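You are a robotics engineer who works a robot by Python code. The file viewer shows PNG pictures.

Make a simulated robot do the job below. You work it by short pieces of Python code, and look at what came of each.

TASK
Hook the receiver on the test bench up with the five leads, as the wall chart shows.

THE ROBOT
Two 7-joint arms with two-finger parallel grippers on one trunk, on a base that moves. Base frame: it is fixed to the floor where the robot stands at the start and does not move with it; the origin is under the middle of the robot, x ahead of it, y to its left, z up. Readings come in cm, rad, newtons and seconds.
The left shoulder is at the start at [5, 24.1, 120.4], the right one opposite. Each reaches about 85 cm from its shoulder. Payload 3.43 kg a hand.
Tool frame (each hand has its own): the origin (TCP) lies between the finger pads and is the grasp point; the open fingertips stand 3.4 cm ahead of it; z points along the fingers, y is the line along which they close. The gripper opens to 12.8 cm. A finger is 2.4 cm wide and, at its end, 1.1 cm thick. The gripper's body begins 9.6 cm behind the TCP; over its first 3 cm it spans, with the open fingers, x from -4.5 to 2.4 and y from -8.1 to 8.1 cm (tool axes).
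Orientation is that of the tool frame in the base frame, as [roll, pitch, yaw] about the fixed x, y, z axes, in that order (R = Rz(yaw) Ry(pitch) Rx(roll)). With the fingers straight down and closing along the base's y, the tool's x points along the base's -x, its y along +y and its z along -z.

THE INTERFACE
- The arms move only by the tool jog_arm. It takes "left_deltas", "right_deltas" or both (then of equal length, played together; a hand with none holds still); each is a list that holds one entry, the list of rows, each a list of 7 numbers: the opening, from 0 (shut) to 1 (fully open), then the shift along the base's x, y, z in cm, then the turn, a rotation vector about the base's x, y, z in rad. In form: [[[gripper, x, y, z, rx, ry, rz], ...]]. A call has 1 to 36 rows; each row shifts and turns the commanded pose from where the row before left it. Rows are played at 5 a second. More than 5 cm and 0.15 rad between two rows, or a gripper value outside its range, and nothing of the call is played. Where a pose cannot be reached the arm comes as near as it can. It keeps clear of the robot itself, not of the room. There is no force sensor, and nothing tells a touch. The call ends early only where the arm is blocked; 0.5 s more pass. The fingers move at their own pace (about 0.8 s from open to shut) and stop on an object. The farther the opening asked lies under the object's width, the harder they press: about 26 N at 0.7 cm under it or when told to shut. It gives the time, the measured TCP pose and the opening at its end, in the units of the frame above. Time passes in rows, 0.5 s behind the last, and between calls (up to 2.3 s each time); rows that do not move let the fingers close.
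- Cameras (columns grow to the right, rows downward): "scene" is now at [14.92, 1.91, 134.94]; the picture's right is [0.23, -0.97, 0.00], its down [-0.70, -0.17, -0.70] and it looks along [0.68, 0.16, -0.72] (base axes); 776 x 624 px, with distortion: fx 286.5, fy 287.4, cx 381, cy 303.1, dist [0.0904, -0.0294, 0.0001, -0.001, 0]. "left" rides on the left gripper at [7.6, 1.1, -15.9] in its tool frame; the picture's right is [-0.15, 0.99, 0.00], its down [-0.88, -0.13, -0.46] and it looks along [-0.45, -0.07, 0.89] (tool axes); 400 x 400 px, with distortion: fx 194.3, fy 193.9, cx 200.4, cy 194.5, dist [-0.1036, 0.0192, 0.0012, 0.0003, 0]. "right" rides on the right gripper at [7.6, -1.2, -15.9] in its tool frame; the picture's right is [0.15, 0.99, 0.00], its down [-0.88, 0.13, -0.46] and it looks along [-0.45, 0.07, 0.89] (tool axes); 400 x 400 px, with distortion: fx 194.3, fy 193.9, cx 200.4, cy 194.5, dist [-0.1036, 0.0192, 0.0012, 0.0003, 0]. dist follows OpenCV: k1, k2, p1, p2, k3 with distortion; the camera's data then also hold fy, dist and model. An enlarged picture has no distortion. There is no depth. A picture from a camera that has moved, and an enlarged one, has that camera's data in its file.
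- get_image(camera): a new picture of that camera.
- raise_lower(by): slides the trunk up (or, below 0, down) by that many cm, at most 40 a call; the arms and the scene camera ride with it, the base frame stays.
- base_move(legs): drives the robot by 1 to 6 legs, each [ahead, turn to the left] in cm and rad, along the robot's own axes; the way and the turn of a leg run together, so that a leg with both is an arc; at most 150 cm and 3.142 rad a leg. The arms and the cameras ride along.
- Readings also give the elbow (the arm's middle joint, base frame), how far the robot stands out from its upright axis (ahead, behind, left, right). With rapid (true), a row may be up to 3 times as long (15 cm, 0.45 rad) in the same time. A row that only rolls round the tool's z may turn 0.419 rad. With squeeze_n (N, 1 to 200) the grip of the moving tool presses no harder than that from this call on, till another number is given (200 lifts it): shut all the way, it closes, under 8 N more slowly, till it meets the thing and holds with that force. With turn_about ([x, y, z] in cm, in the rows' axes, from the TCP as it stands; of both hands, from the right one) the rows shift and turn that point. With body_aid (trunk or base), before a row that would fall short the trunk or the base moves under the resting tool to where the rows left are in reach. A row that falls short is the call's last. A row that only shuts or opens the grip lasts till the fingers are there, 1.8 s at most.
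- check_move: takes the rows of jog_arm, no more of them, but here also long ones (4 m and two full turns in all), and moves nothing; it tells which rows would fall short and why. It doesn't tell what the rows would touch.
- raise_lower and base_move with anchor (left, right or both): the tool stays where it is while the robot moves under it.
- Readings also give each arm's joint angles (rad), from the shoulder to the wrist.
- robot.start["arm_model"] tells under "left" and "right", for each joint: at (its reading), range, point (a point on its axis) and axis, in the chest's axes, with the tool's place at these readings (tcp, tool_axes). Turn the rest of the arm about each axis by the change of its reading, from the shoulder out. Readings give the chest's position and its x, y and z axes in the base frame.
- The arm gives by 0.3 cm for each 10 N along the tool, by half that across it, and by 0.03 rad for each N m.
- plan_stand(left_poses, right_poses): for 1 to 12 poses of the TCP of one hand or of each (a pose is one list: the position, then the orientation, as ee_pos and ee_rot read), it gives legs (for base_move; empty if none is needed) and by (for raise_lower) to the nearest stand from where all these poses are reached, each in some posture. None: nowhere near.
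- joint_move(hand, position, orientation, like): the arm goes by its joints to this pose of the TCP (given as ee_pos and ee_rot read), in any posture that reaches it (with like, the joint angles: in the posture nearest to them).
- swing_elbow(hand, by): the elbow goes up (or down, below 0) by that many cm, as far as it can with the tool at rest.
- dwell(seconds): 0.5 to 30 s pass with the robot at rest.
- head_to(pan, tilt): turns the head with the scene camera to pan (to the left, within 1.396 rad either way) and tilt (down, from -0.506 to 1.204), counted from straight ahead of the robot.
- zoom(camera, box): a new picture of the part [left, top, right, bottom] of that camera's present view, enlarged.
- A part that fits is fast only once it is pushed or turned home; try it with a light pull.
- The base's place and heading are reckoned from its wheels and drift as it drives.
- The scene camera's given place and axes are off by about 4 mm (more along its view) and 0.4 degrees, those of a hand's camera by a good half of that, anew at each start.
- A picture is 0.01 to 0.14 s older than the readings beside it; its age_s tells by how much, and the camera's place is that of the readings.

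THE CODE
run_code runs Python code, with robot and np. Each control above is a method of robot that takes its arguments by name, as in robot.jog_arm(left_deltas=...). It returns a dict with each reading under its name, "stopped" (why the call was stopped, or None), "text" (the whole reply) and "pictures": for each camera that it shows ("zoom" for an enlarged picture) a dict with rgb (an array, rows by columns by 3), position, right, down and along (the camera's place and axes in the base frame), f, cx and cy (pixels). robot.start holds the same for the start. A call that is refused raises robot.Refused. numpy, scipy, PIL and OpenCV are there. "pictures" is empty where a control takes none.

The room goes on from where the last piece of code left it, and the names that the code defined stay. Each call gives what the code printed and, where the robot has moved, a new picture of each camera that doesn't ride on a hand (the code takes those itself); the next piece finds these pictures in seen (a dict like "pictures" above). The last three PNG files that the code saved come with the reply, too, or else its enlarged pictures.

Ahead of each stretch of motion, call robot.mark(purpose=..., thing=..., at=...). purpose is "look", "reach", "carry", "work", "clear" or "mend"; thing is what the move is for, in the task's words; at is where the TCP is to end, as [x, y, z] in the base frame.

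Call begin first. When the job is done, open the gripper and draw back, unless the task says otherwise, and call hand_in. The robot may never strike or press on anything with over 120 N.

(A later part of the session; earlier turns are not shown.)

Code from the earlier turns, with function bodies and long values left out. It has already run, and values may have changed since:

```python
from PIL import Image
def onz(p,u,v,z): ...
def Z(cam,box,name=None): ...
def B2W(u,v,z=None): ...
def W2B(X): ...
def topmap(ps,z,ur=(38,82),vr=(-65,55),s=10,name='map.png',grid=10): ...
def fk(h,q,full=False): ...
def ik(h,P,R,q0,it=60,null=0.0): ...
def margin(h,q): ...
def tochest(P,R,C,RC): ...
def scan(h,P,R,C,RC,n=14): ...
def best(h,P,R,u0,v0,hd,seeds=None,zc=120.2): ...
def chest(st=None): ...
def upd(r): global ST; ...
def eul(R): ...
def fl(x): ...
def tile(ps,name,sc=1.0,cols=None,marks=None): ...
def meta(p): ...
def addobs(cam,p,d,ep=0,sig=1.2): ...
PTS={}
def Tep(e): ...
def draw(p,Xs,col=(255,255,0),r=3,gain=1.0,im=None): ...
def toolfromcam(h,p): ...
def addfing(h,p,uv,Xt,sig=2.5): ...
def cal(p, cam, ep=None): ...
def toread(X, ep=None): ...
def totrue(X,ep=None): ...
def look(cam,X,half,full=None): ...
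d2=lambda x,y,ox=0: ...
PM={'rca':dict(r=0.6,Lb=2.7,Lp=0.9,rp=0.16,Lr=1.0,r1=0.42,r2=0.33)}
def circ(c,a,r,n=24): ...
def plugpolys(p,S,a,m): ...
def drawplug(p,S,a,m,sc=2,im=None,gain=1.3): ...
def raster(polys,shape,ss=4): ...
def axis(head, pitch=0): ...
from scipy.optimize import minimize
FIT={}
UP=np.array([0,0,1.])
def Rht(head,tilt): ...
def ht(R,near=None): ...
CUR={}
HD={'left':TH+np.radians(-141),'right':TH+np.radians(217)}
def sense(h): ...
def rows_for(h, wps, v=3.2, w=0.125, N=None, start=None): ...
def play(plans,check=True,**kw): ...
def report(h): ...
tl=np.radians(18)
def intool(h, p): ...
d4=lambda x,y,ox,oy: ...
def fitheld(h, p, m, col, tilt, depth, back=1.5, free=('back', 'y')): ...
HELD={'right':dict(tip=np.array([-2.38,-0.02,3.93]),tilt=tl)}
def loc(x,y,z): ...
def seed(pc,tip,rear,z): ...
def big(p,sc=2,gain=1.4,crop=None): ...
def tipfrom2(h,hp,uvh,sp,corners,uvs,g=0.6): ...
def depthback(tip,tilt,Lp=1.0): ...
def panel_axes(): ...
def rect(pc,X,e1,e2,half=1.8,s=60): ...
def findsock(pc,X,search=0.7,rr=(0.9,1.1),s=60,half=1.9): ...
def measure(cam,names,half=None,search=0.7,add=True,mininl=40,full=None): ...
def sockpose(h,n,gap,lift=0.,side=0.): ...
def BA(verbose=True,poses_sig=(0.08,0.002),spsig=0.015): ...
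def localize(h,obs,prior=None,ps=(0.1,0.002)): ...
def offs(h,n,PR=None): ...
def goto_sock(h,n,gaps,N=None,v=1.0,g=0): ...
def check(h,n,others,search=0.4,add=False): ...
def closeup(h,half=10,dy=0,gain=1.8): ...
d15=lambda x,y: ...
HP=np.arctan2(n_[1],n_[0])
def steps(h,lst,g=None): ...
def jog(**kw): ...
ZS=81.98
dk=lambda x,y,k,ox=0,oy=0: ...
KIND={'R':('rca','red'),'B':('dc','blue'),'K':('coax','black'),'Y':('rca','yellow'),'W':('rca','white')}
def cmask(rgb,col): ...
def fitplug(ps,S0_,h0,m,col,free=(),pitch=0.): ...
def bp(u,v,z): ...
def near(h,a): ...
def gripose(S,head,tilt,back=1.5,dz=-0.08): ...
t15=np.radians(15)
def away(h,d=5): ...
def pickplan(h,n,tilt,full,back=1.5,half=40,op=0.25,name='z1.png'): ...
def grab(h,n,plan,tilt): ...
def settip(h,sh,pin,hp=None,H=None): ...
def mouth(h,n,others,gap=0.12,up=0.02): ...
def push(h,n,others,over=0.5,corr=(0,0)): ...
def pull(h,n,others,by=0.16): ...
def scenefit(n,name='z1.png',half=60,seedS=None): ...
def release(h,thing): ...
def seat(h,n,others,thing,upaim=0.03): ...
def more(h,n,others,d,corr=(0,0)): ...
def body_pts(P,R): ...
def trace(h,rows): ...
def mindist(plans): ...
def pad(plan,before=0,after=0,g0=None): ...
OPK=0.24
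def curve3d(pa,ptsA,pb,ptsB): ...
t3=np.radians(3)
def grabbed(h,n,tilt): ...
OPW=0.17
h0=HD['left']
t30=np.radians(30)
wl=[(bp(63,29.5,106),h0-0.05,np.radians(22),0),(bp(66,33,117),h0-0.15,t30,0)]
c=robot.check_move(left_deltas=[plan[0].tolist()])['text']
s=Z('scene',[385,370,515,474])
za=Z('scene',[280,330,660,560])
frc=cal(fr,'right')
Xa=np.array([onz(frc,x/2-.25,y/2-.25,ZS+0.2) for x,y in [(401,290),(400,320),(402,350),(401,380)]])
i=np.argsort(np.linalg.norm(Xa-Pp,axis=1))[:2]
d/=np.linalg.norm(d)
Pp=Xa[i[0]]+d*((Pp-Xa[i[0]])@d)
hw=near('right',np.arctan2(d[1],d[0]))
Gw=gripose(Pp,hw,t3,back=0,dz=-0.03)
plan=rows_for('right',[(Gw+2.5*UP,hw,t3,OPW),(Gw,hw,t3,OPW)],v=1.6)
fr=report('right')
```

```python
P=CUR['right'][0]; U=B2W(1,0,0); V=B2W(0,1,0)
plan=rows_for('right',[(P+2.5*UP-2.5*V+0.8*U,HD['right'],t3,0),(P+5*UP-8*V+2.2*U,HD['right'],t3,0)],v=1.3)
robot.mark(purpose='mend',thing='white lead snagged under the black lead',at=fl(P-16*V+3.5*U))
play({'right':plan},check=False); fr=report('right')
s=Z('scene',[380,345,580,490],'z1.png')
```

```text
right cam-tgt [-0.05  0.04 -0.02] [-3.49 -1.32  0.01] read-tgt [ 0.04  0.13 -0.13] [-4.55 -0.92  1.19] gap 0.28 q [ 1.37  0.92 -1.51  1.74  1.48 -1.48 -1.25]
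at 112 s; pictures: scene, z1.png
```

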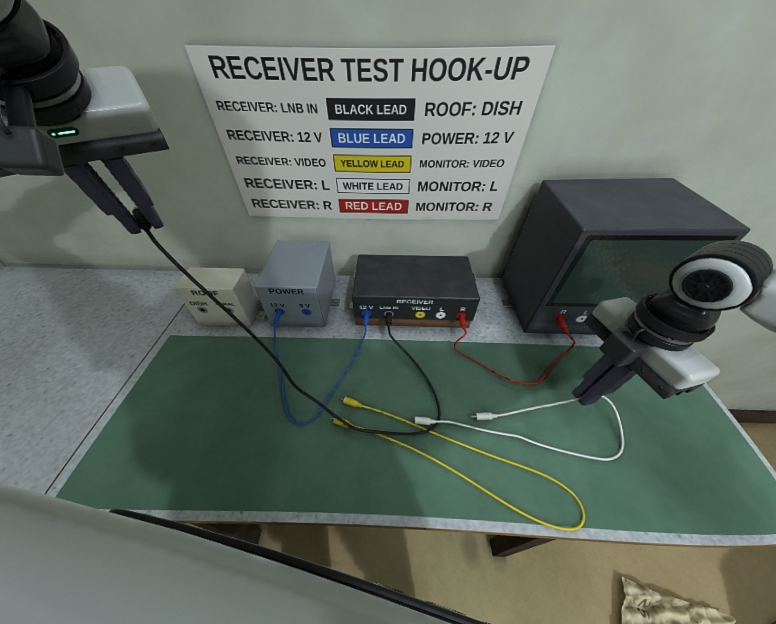

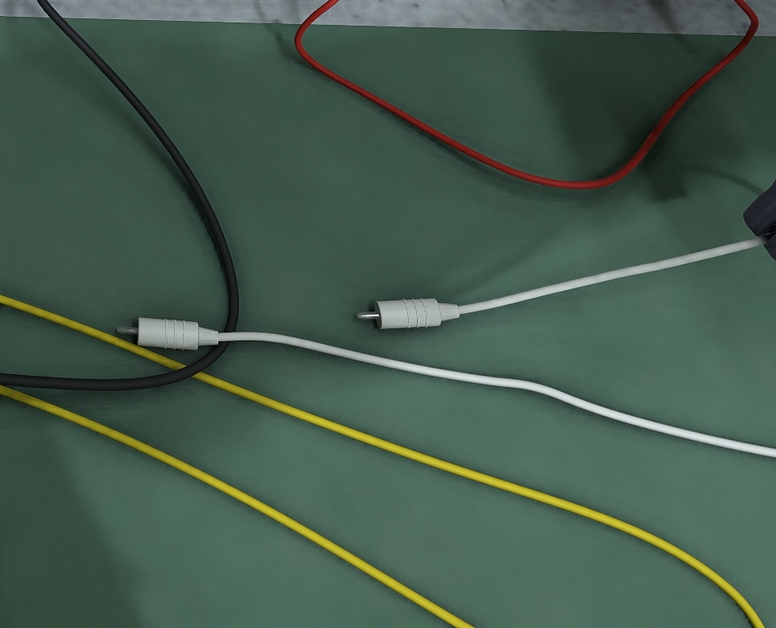

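```python
P=CUR['right'][0]; b=W2B(P); print(b)
plan=rows_for('right',[(B2W(59.8,-41,b[2]-2),HD['right']-0.1,t3,0),(B2W(60.5,-50,Gw[2]+1.2),HD['right']-0.2,t3,0)],v=1.8)
print(robot.check_move(right_deltas=[plan[0].tolist()])['text'])
play({'right':plan},check=False); fr=report('right')
za=Z('scene',[300,330,740,560]); topmap([cal(za,'scene')],ZS+0.3,ur=(40,78),vr=(-62,25),s=13,name='z3.png',grid=5)
```

```text
[ 58.51 -32.11  90.47]
every row is in reach
right cam-tgt [ 0.06 -0.21 -0.14] [ 4.74 -2.24  4.75] read-tgt [-0.04 -0.02 -0.23] [2.68 0.35 3.06] gap 0.28 q [ 1.3   0.99 -1.48  1.21  1.53 -1.4  -1.67]
at 115 s; pictures: scene, z3.png
```

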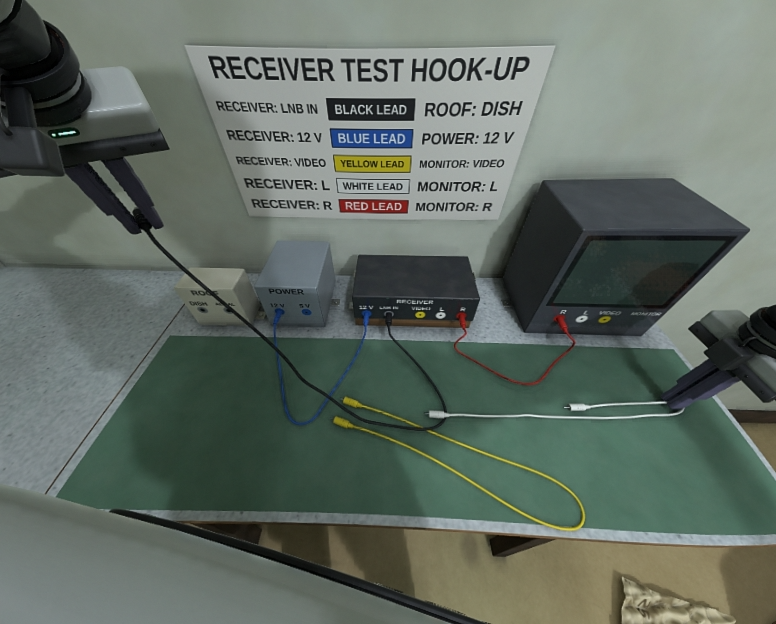

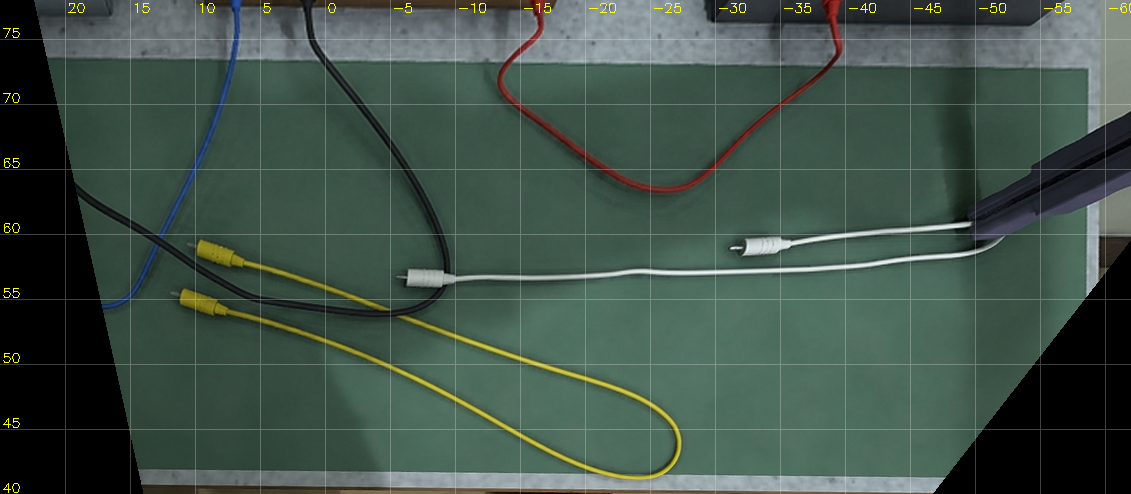

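```python
P=CUR['right'][0]; b=W2B(P)
plan=rows_for('right',[(B2W(57.5,-53.5,Gw[2]+4),HD['right']-0.12,t3,0),(B2W(54,-56,Gw[2]+3),HD['right']-0.3,t3,0)],v=1.3)
print(robot.check_move(right_deltas=[plan[0].tolist()])['text'])
play({'right':plan},check=False); fr=report('right')
za=Z('scene',[300,330,776,580]); topmap([cal(za,'scene')],ZS+0.3,ur=(40,78),vr=(-62,25),s=13,name='z3.png',grid=5)
```

```text
every row is in reach
right cam-tgt [-0.03  0.02  0.24] [-0.74  4.84 -4.41] read-tgt [-0.03  0.08 -0.05] [-1.59  4.51 -5.41] gap 0.28 q [ 1.3   1.21 -1.48  1.31  1.57 -1.4  -1.48]
at 117 s; pictures: scene, z3.png
```

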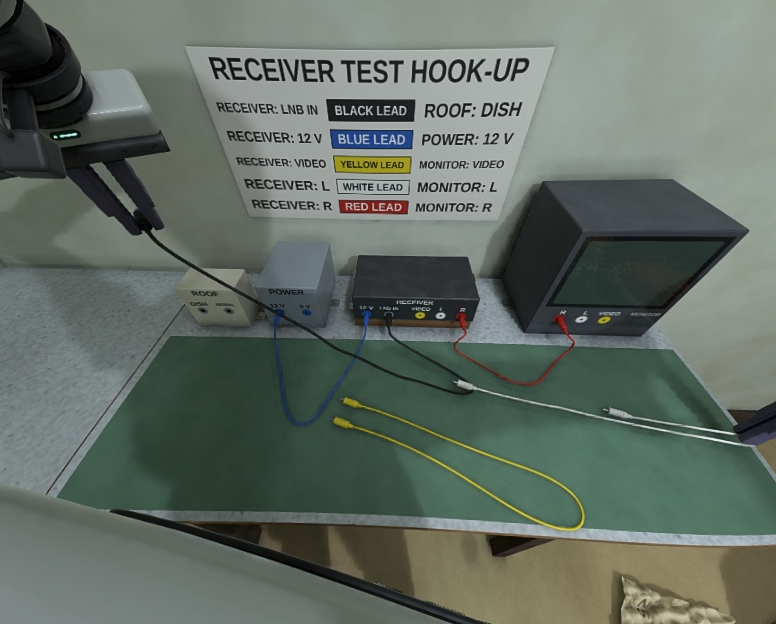

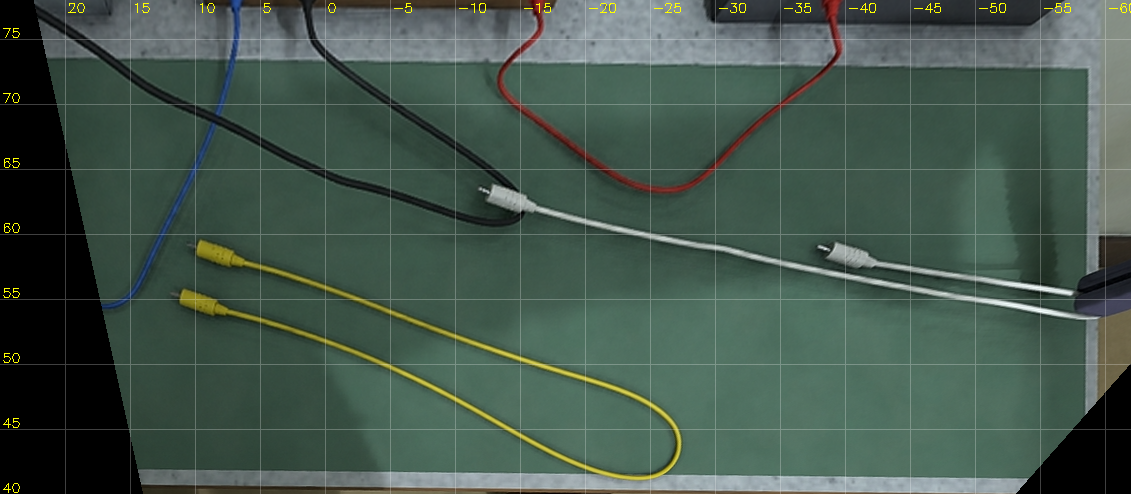

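```python
sense('left'); H=HELD['left']
LNBr=toread(PTS['lnb'])-axis(HP)*4.5
def rearK(P,R): return P+R@(H['tip']-H['a0']*4.4)
def Dneed(K,Pn,Lw=42.5):
    def X(x): return Pn+Lw*axis(x[0],x[1])
    s=minimize(lambda x:np.linalg.norm(X(x)-LNBr)+np.linalg.norm(X(x)-K),[HP+1.4,0.05],method='Nelder-Mead'); return s.fun,X(s.x)
def pinch(P,R): return P+3.2*R[:,2]
D0,X0=Dneed(rearK(*CUR['left']),pinch(*CUR['right'])); print(D0,W2B(X0))
h0=HD['left']; hp_=near('left',HP)
wl=[(B2W(69.5,37,109),h0-0.1,np.radians(24),0),(sockpose('left','dish',3.5,7,1.5),hp_+0.2,t15,0),(sockpose('left','dish',2.2,1.0,0.1),hp_+0.02,t15,0),(sockpose('left','dish',1.2),hp_,t15,0)]
pl_=rows_for('left',wl,v=2.2); N=len(pl_[0])
pr=rows_for('right',[(B2W(54,-53,Gw[2]+2.2),HD['right'],t3,0),(B2W(53.5,-50,Gw[2]+0.5),HD['right'],t3,0)],N=N-4); pr=pad(pr,0,4)
for a,b in zip(trace('left',pl_[0]),trace('right',pr[0])):
    D,X=Dneed(rearK(*a),pinch(*b)); print(W2B(a[0]),W2B(b[0]),round(D-D0,1),W2B(X))
print(robot.check_move(left_deltas=[pl_[0].tolist()],right_deltas=[pr[0].tolist()])['text'])
s=Z('scene',[400,335,530,439]); Image.fromarray(big(s,2,1.3,(150,170,650,470))).save('z2.png')
```

```text
71.50120341526629 [ 64.37 -14.97  90.97]
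[ 66.52  33.11 116.7 ] [ 53.99 -55.84  88.61] -0.2 [ 64.43 -14.84  90.88]
[ 67.13  33.74 115.57] [ 54.02 -55.43  88.49] -0.8 [ 64.6  -14.45  90.62]
[ 68.07  34.75 113.67] [ 54.04 -54.77  88.28] -1.8 [ 64.87 -13.82  90.19]
[ 68.84  35.71 111.76] [ 54.04 -54.11  88.05] -2.8 [ 65.1  -13.2   89.76]
[ 69.37  36.63 109.82] [ 54.02 -53.47  87.8 ] -3.7 [ 65.29 -12.6   89.34]
[ 69.62  37.5  107.86] [ 53.99 -52.85  87.54] -4.6 [ 65.43 -12.    88.92]
[ 69.76  38.31 105.89] [ 53.93 -52.24  87.24] -5.4 [ 65.54 -11.43  88.52]
[ 69.85  39.07 103.89] [ 53.85 -51.63  86.92] -6.2 [ 65.64 -10.86  88.11]
[ 69.93  39.79 101.88] [ 53.74 -51.04  86.58] -7.0 [ 65.73 -10.32  87.71]
[70.01 40.47 99.86] [ 53.62 -50.46  86.21] -7.6 [65.81 -9.8  87.31]
[70.12 41.11 97.83] [ 53.53 -50.11  85.98] -7.8 [65.86 -9.48 86.97]
[70.34 41.69 95.75] [ 53.5 -50.   85.9] -7.6 [65.9  -9.37 86.66]
[70.75 42.17 93.61] [ 53.5 -50.   85.9] -7.3 [65.95 -9.35 86.37]
[71.35 42.58 91.63] [ 53.5 -50.   85.9] -6.9 [66.03 -9.36 86.1 ]
[72.1  42.73 90.62] [ 53.5 -50.   85.9] -6.7 [66.12 -9.37 85.97]
[72.48 42.74 90.31] [ 53.5 -50.   85.9] -6.7 [66.16 -9.38 85.92]
every row is in reach
at 117 s; pictures: scene, z2.png
```

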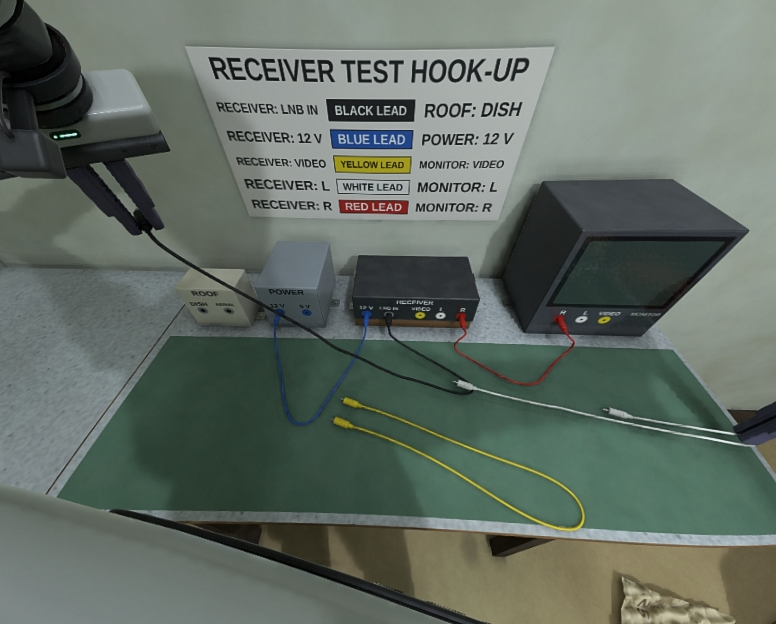

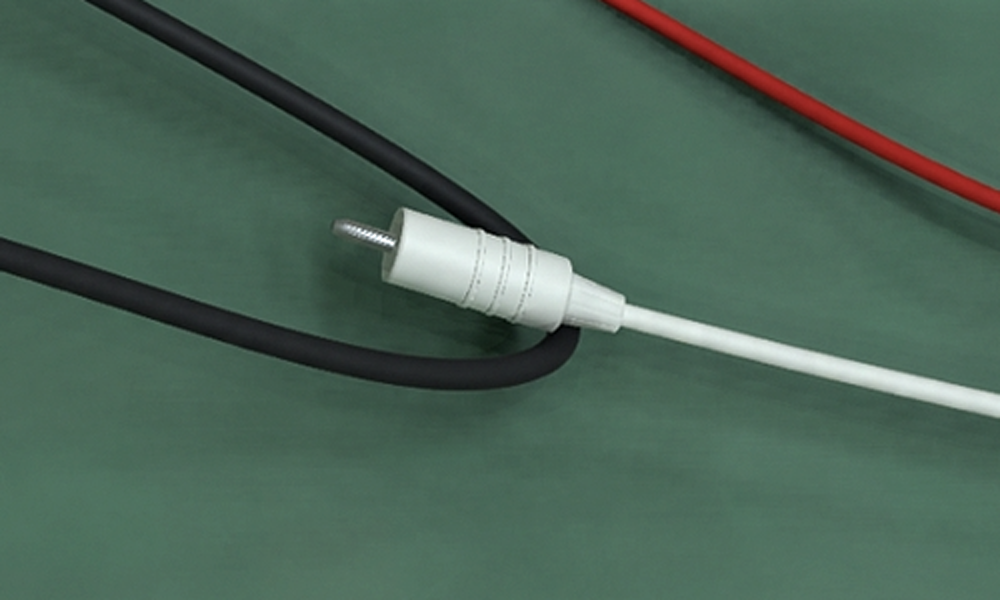

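```python
pr=rows_for('right',[(B2W(53.9,-54,Gw[2]+2.0),HD['right'],t3,0),(B2W(53.5,-51.8,Gw[2]+0.5),HD['right'],t3,0)],N=N-2); pr=pad(pr,0,2)
print([round(Dneed(rearK(*a),pinch(*b))[0]-D0,1) for a,b in zip(trace('left',pl_[0]),trace('right',pr[0]))])
robot.mark(purpose='carry',thing='black lead to ROOF DISH',at=fl(sockpose('left','dish',-0.8)))
play({'left':pl_,'right':pr},check=False); report('right')
OT=['aer','p5']
i1,M2,T1=check('left','dish',['dish']+OT,search=0.5)
tile([i1],'z1.png'); tile(M2[0],'z2.png')
za=Z('scene',[150,300,776,580]); _=topmap([cal(za,'scene')],ZS+0.3,ur=(40,78),vr=(-62,50),s=11,name='z3.png',grid=5)
```

```text
[np.float64(-0.1), np.float64(-0.4), np.float64(-0.8), np.float64(-1.2), np.float64(-1.6), np.float64(-2.0), np.float64(-2.4), np.float64(-2.8), np.float64(-3.1), np.float64(-3.4), np.float64(-3.6), np.float64(-3.8), np.float64(-3.8), np.float64(-3.5), np.float64(-3.3), np.float64(-3.3)]
right cam-tgt [-0.14  0.08 -0.09] [-1.34  4.68 -0.08] read-tgt [ 0.08  0.24 -0.07] [-3.58  4.42 -2.01] gap 0.28 q [ 1.24  1.22 -1.49  1.46  1.53 -1.33 -1.34]
left cam-tgt [ 0.04  0.11 -0.03] [-1.7   0.96  5.72] read-tgt [ 0.04  0.13 -0.09] [-3.56 -0.07  2.44] gap 1.33 q [ 1.81  1.47 -2.06  1.74  1.42 -1.09  0.52]
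left dish off right,up [-0.   -0.19] r 1.056 32
left aer off right,up [ 0.04 -0.18] r 1.059 72
left p5 off right,up [ 0.06 -0.15] r 1.055 72
  localize left [0.11 0.06 0.09] [-0.4  -0.37  0.46] px [-0.28  0.06  0.5   0.2  -0.06  0.26]
>> left gap,right,up [ 1.04 -0.11  0.05]  aimed [ 1.2 -0.   0. ]
at 121 s; pictures: scene, z1.png, z2.png, z3.png
```

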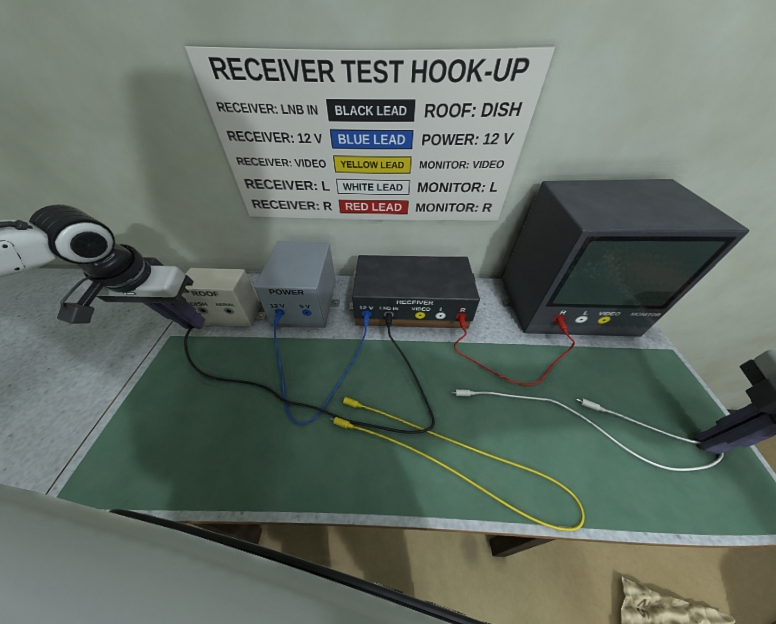

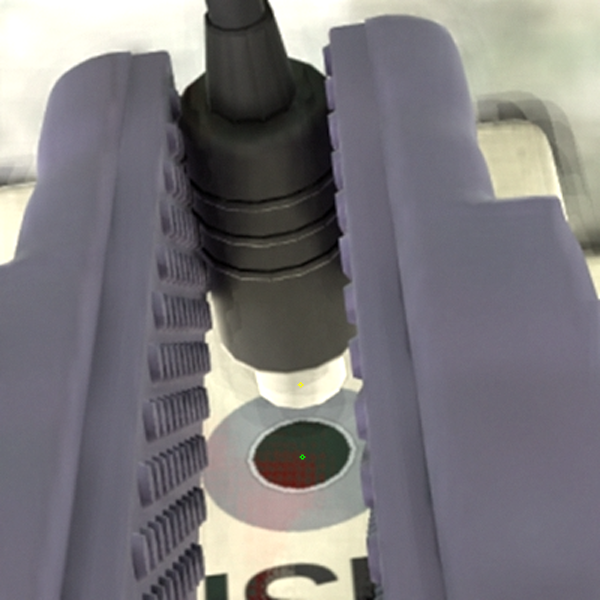

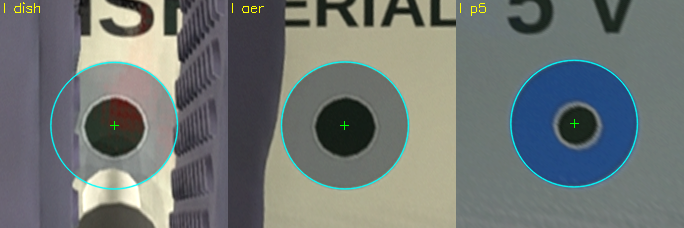

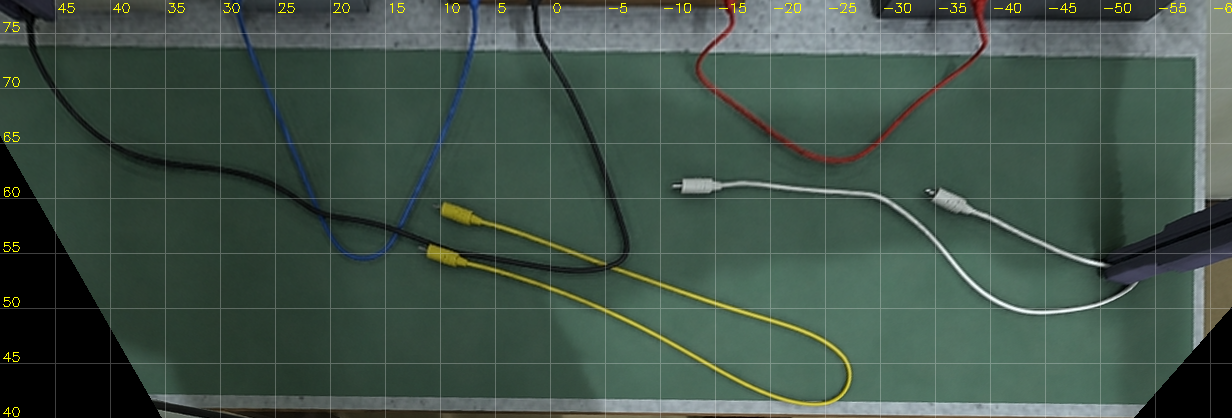

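```python
robot.mark(purpose='work',thing='black lead into ROOF DISH',at=fl(sockpose('left','dish',-0.8)))
T1=mouth('left','dish',OT,gap=0.15,up=0.04)
```

```text
left cam-tgt [-0.21 -0.1  -0.08] [-1.67  0.67 -4.66] read-tgt [-0.15 -0.03 -0.1 ] [-3.35  3.09 -3.3 ] gap 1.33 q [ 1.81  1.44 -2.06  1.71  1.44 -1.08  0.5 ]
left aer off right,up [ 0.05 -0.28] r 1.065 72
left p5 off right,up [ 0.22 -0.28] r 1.066 72
  localize left [ 0.04 -0.04  0.1 ] [-0.21 -0.21 -0.5 ] px [ 0.09  0.46 -0.27 -0.21]
>> left gap,right,up [0.25 0.07 0.07]  aimed [0.15 0.   0.04]
at 122 s; pictures: scene, z1.png
```

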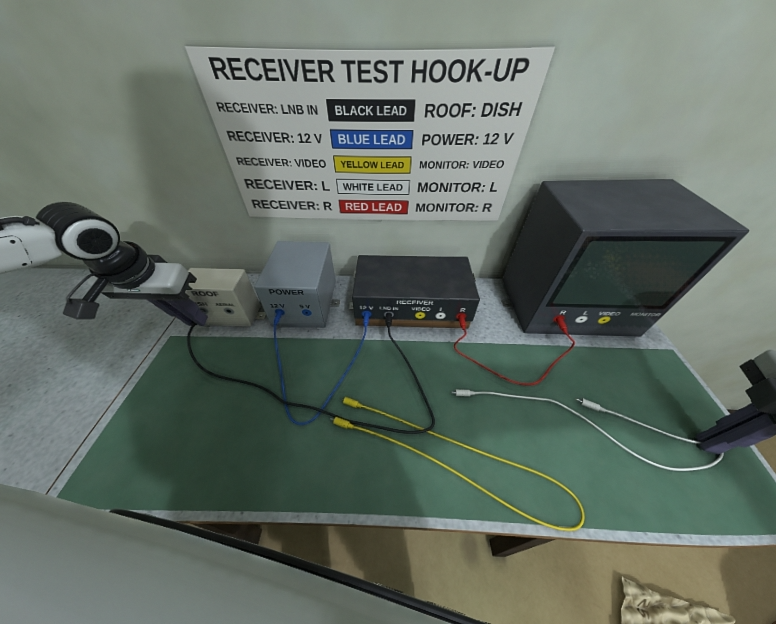

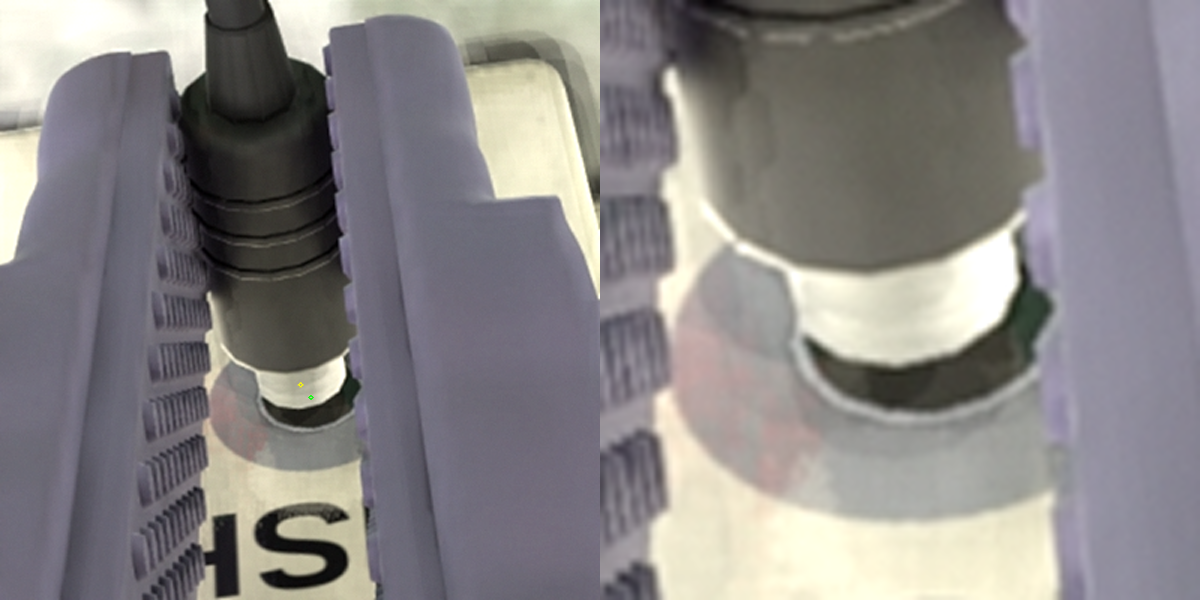

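```python
more('left','dish',OT,0.8,corr=(-0.055,0.0))
```

```text
left cam-tgt [-0.33 -0.07 -0.14] [-0.89  9.82 -0.56] read-tgt [-0.34  0.09 -0.02] [-2.2   9.07  0.11] gap 1.33 q [ 1.8   1.42 -2.06  1.68  1.46 -1.08  0.49]
left aer off right,up [ 0.03 -0.19] r 1.059 72
left p5 off right,up [ 0.09 -0.22] r 1.059 72
  localize left [-0.06 -0.06  0.02] [-0.41 -0.05 -0.42] px [ 0.04 -0.14 -0.27  0.06]
>> left gap,right,up [-0.25  0.    0.02]  aimed [-0.55  0.02  0.07]
at 123 s; pictures: scene, z1.png
```

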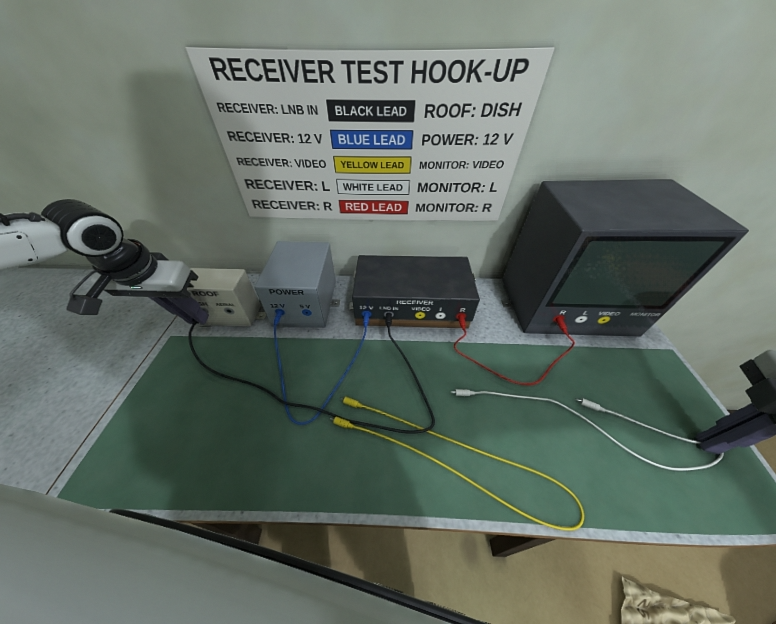

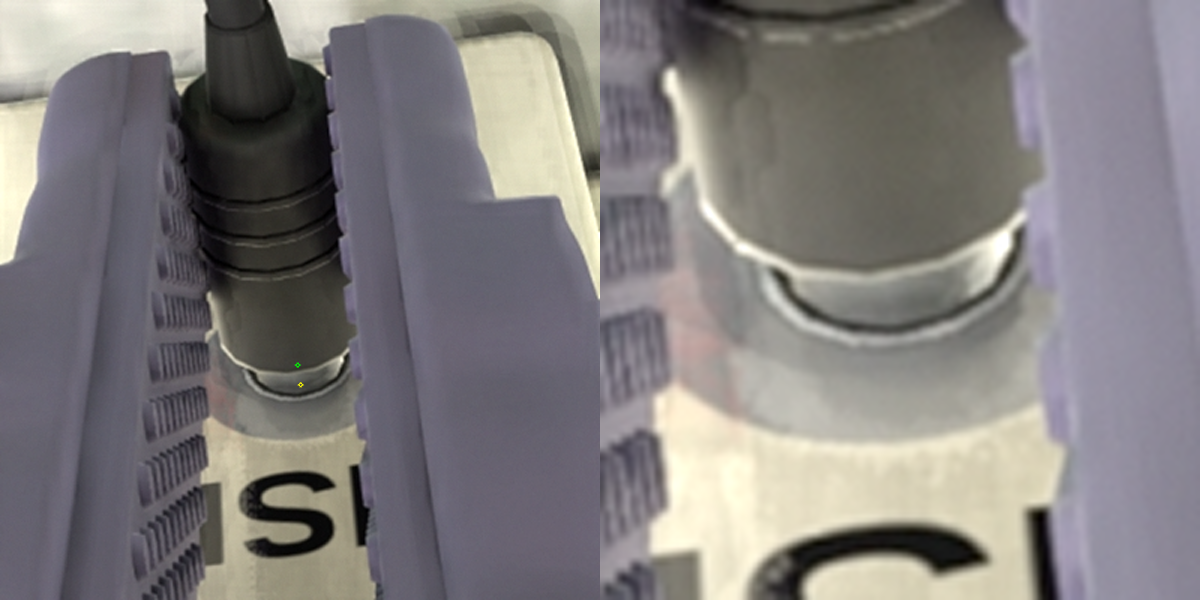

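```python
more('left','dish',OT,1.1,corr=(-0.015,-0.04))
```

```text
left cam-tgt [-0.94 -0.22 -0.13] [-6.02 21.55  1.39] read-tgt [-0.89 -0.13  0.04] [-6.25 21.47 -0.14] gap 1.33 q [ 1.85  1.38 -2.12  1.63  1.5  -1.07  0.47]
left aer off right,up [ 0.07 -0.37] r 1.069 72
left p5 off right,up [ 0.25 -0.35] r 1.067 72
  localize left [-0.14 -0.08  0.01] [-0.65 -0.01 -0.88] px [ 0.2  -0.34 -0.52  0.04]
>> left gap,right,up [-0.83  0.02 -0.04]  aimed [-1.65  0.    0.03]
at 124 s; pictures: scene, z1.png
```

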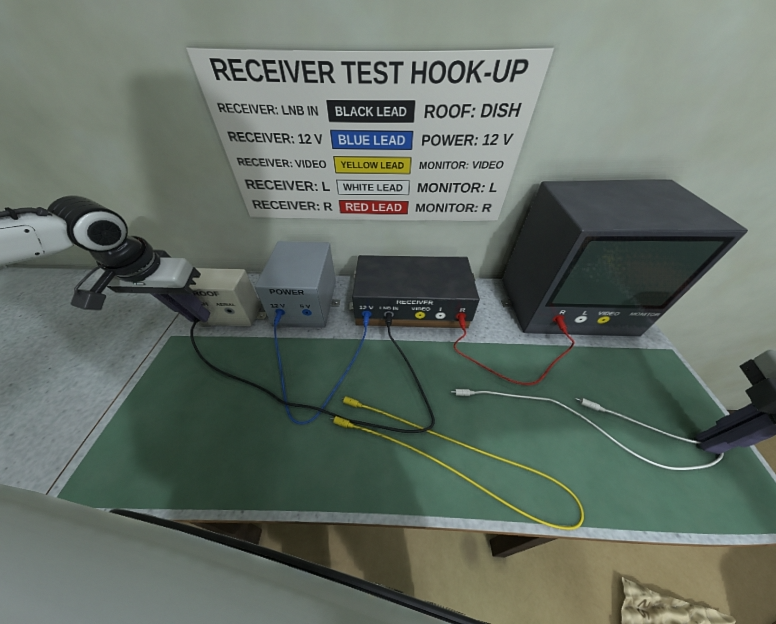

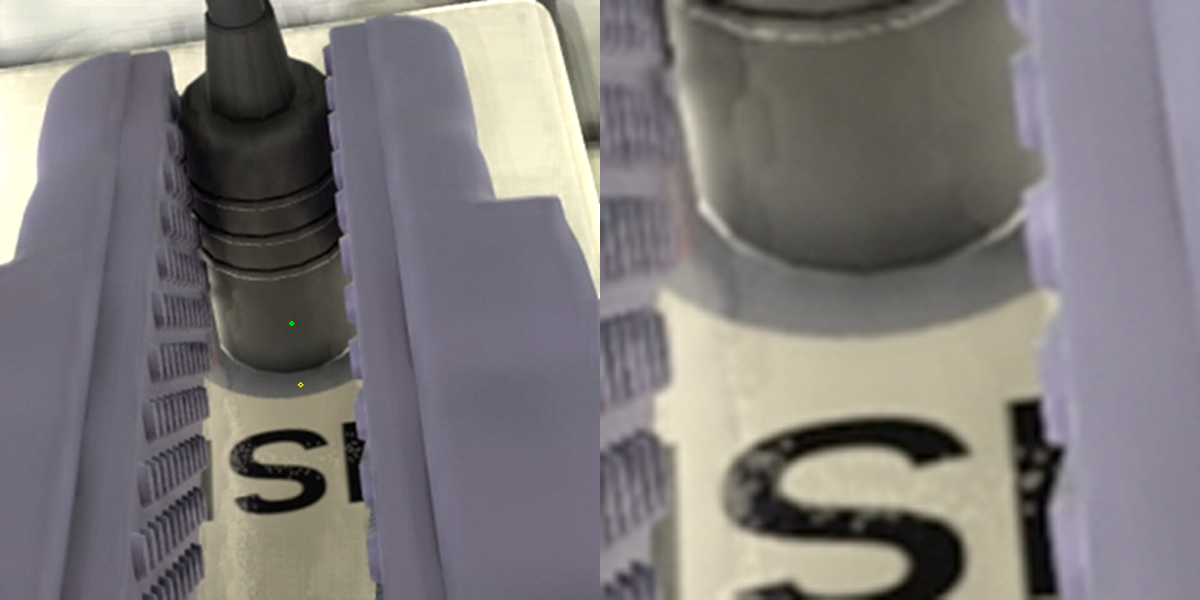

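```python
robot.mark(purpose='work',thing='light pull on the black plug',at=fl(sockpose('left','dish',-0.65)))
print('PULL moved',pull('left','dish',OT,by=0.18))
def mapseed(n,tip,rear):
    m=PM[KIND[n[0]][0]]; T=B2W(*tip,ZS+m['r']);B=B2W(*rear,ZS+m['r']); d=(T-B)/np.linalg.norm(T-B); FIT[n]=(T-d*m['Lp'],d,m,np.arctan2(d[1],d[0]))
mapseed('W1',(60.6,-34.0),(58.7,-38.1)); mapseed('W2',(60.9,-11.1),(61.0,-15.5))
_=scenefit('W1','z1.png'); _=scenefit('W2','z3.png')
```

```text
left cam-tgt [ 0.15  0.08 -0.11] [-0.03  4.74 -0.01] read-tgt [ 0.03  0.1  -0.01] [-0.54  6.39 -2.64] gap 1.33 q [ 1.85  1.41 -2.12  1.67  1.47 -1.06  0.49]
left aer off right,up [-0.05 -0.06] r 1.052 72
left p5 off right,up [-0.11 -0.03] r 1.051 72
  localize left [ 0.07 -0.01  0.02] [ 0.28 -0.02  0.08] px [-0.17  0.34  0.15 -0.18]
>> left gap,right,up [-0.77 -0.01  0.01]  aimed [-0.65  0.    0.03]
PULL moved 0.05573190072366252
W1 scene [ 60.11 -34.79  82.57] moved [-0.11  0.05  0.  ] head 64.59812191537824 -1.155415792306836
W2 scene [ 60.91 -11.94  82.57] moved [-0.04  0.1   0.  ] head 90.69247897018887 -1.2267079818269193
at 124 s; pictures: scene, z2.png, z1.png, z3.png
```

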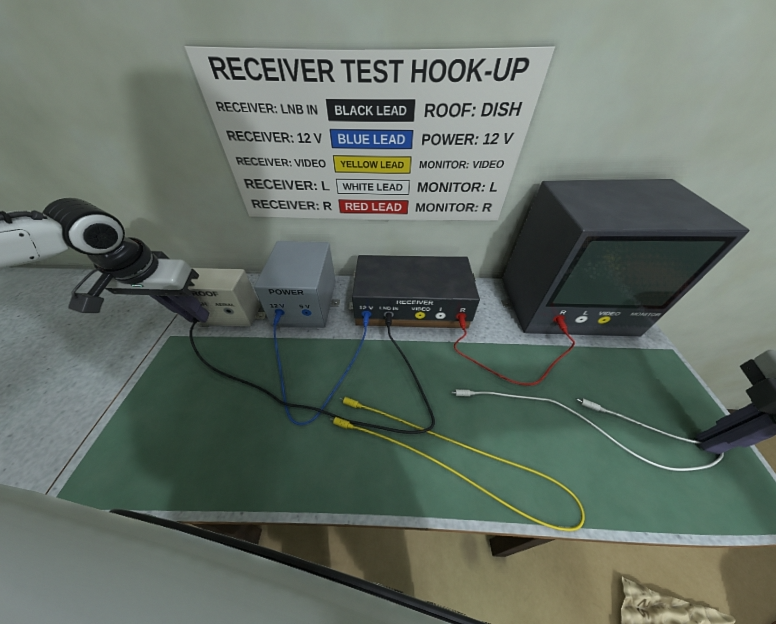

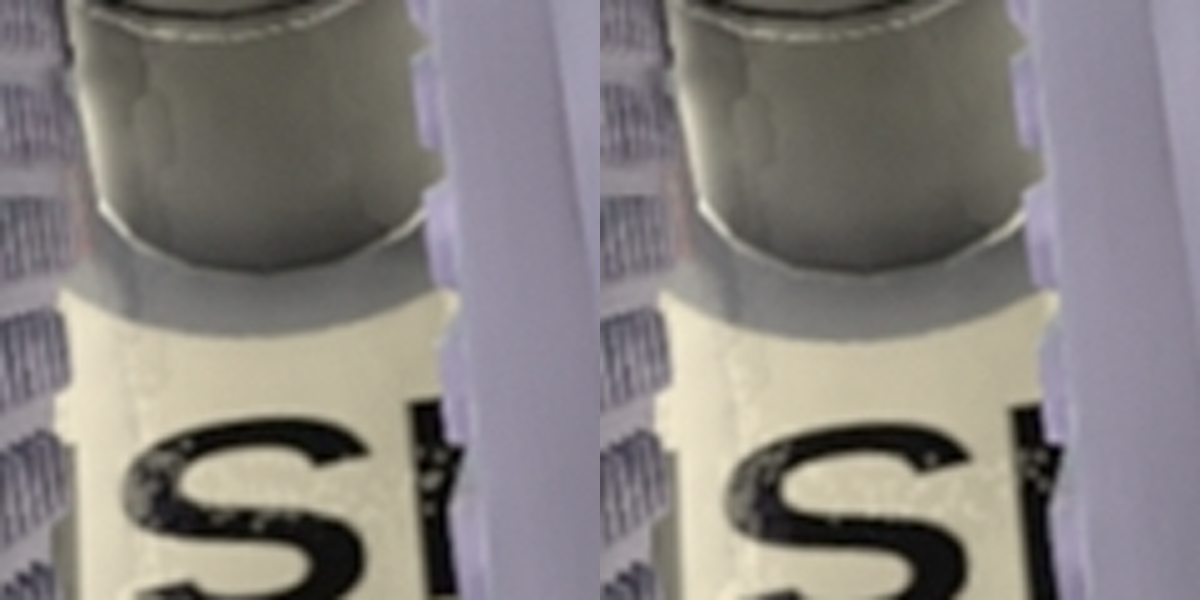

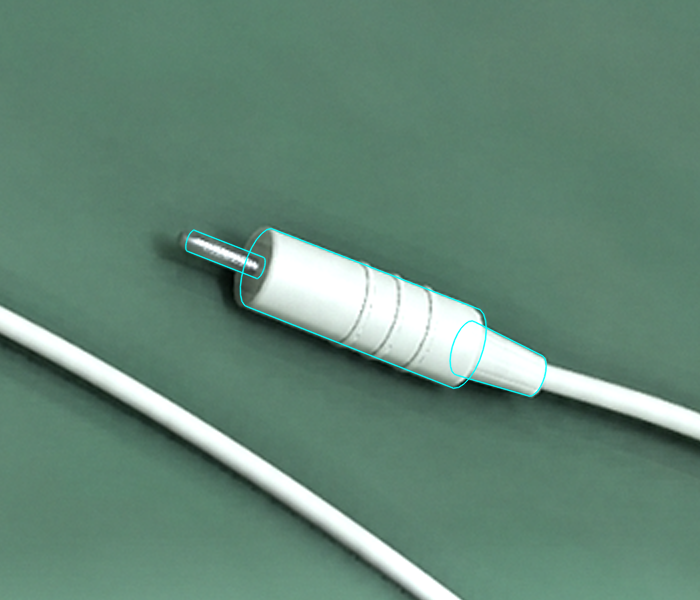

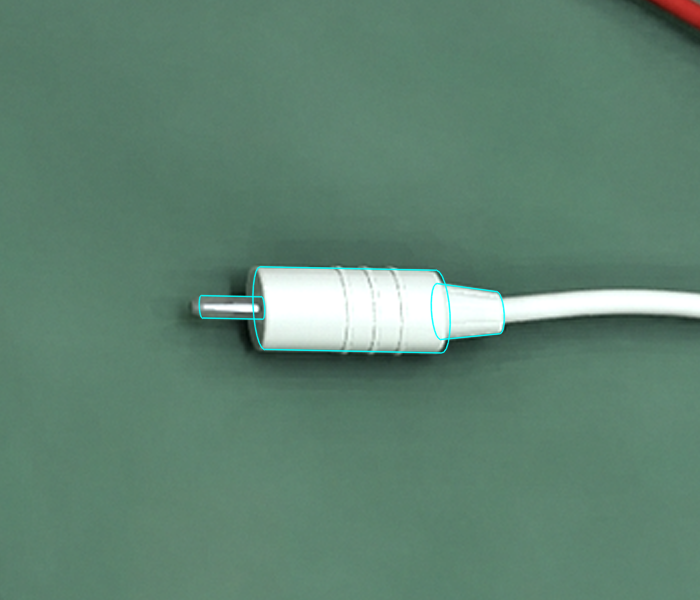

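```python
sense('right')
robot.mark(purpose='clear',thing='black lead and white lead',at=fl(away('left',4)))
jog(left=[[OPK,0,0,0,0,0,0]],right=[[0.14,0,0,0,0,0,0]])
_=scenefit('W1','z3.png')
hr=near('right',FIT['W1'][3]); GRp=gripose(FIT['W1'][0],hr,tl,1.5)
wr=[(CUR['right'][0]+3.2*UP,HD['right'],t3,0.16),(GRp+[0,0,5.2]-5*axis(hr),hr,tl*0.8,0.22),(GRp+[0,0,4.5],hr,tl,0.22)]
hl=near('left',HP-np.radians(95))
wl=[(away('left',4),HD['left'],t15,OPK),(B2W(66,35,97),HP-0.6,np.radians(10),0.2),(B2W(58,25,96),hl,t3,0.14)]
pl_=rows_for('left',wl,v=3); N=len(pl_[0]); pr=rows_for('right',wr,v=2.0); pr=pad(pr,0,N-len(pr[0])) if len(pr[0])<N else rows_for('right',wr,N=N)
plans={'left':pl_,'right':pr}; c=robot.check_move(left_deltas=[pl_[0].tolist()],right_deltas=[pr[0].tolist()])['text']; print(N,c)
if 'every row' in c:
    robot.mark(purpose='reach',thing='white lead',at=fl(GRp))
    play(plans,check=False); report('left'); fr=report('right')
    plan,G=pickplan('right','W1',tl,fr,back=1.42,half=45,op=0.22); print(plan[0])
```

```text
W1 scene [ 60.18 -34.82  82.57] moved [ 0.08 -0.01  0.  ] head 64.50389584177597 -0.09422607360227157
18 every row is in reach
left cam-tgt [-0.14 -0.04 -0.09] [-4.05 -5.81 -0.34] read-tgt [-0.1  -0.07  0.03] [-3.55 -7.23  0.6 ] gap 1.92 q [ 1.92  1.32 -2.    2.27  1.6  -1.4  -0.53]
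right cam-tgt [ 0.06  0.17 -0.06] [-3.57 -3.34  0.48] read-tgt [0.19 0.18 0.03] [-3.78 -2.72  0.46] gap 2.77 q [ 1.28  1.12 -1.45  1.66  1.66 -1.23 -0.84]
W1 hand cam [ 60.14 -34.76  82.57] moved [-0.06  0.05  0.  ] head 64.69932456033027 0.1954287185542986
[[ 0.22 -0.03 -0.01 -0.56  0.    0.    0.  ]
 [ 0.22 -0.06 -0.03 -1.67  0.    0.    0.  ]
 [ 0.22 -0.   -0.   -1.67  0.    0.    0.  ]
 [ 0.22  0.    0.   -0.56  0.    0.    0.  ]
 [ 0.22  0.    0.    0.    0.    0.    0.  ]
 [ 0.    0.    0.    0.    0.    0.    0.  ]]
at 129 s; pictures: scene, z3.png, z1.png
```

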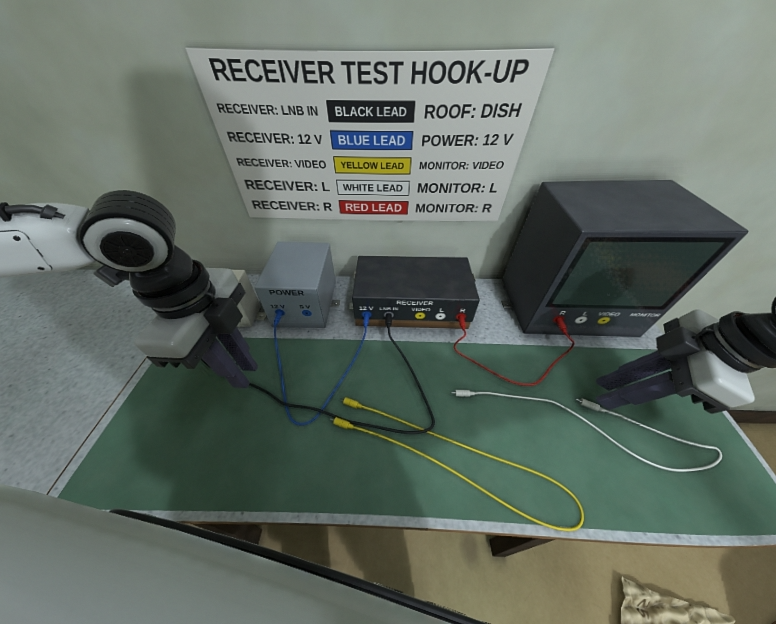

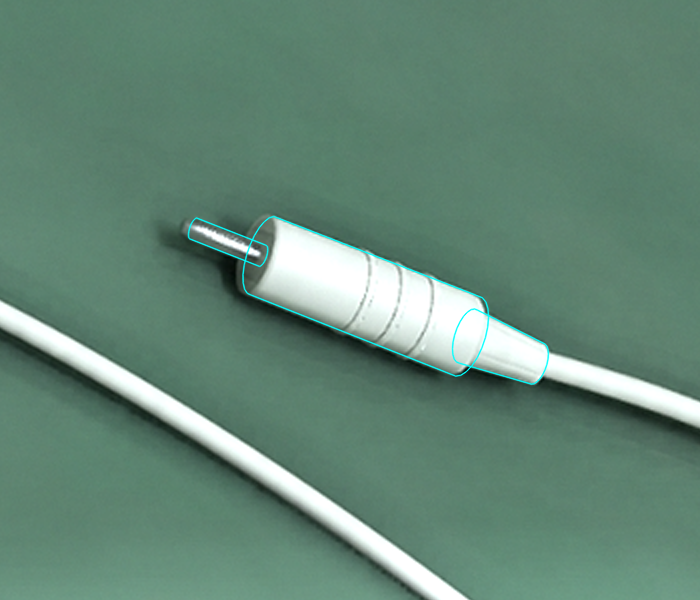

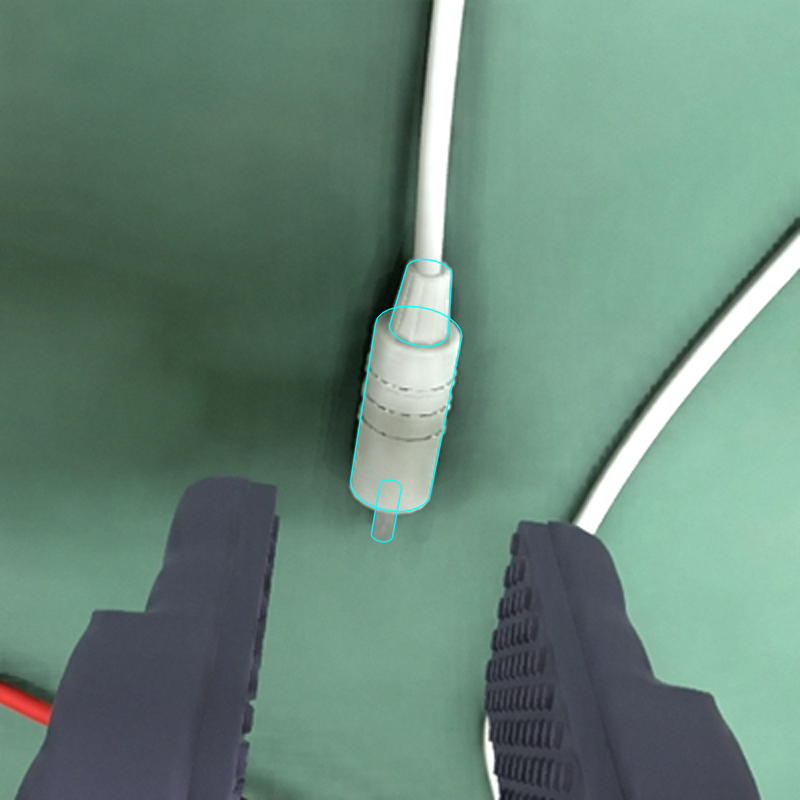

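```python
def grab(h,n,plan,tilt): play({h:plan},check=False); grabbed(h,n,tilt)
grab('right','W1',plan,tl)
```

```text
right cam-tgt [ 0.16 -0.15  0.17] [ 4.42 -1.32  4.02] read-tgt [ 0.26 -0.11  0.12] [ 1.73 -0.74  1.02] gap 1.04 q [ 1.2   1.09 -1.46  1.6   1.64 -1.14 -0.89]
at 131 s; pictures: scene, z1.png, z2.png
```

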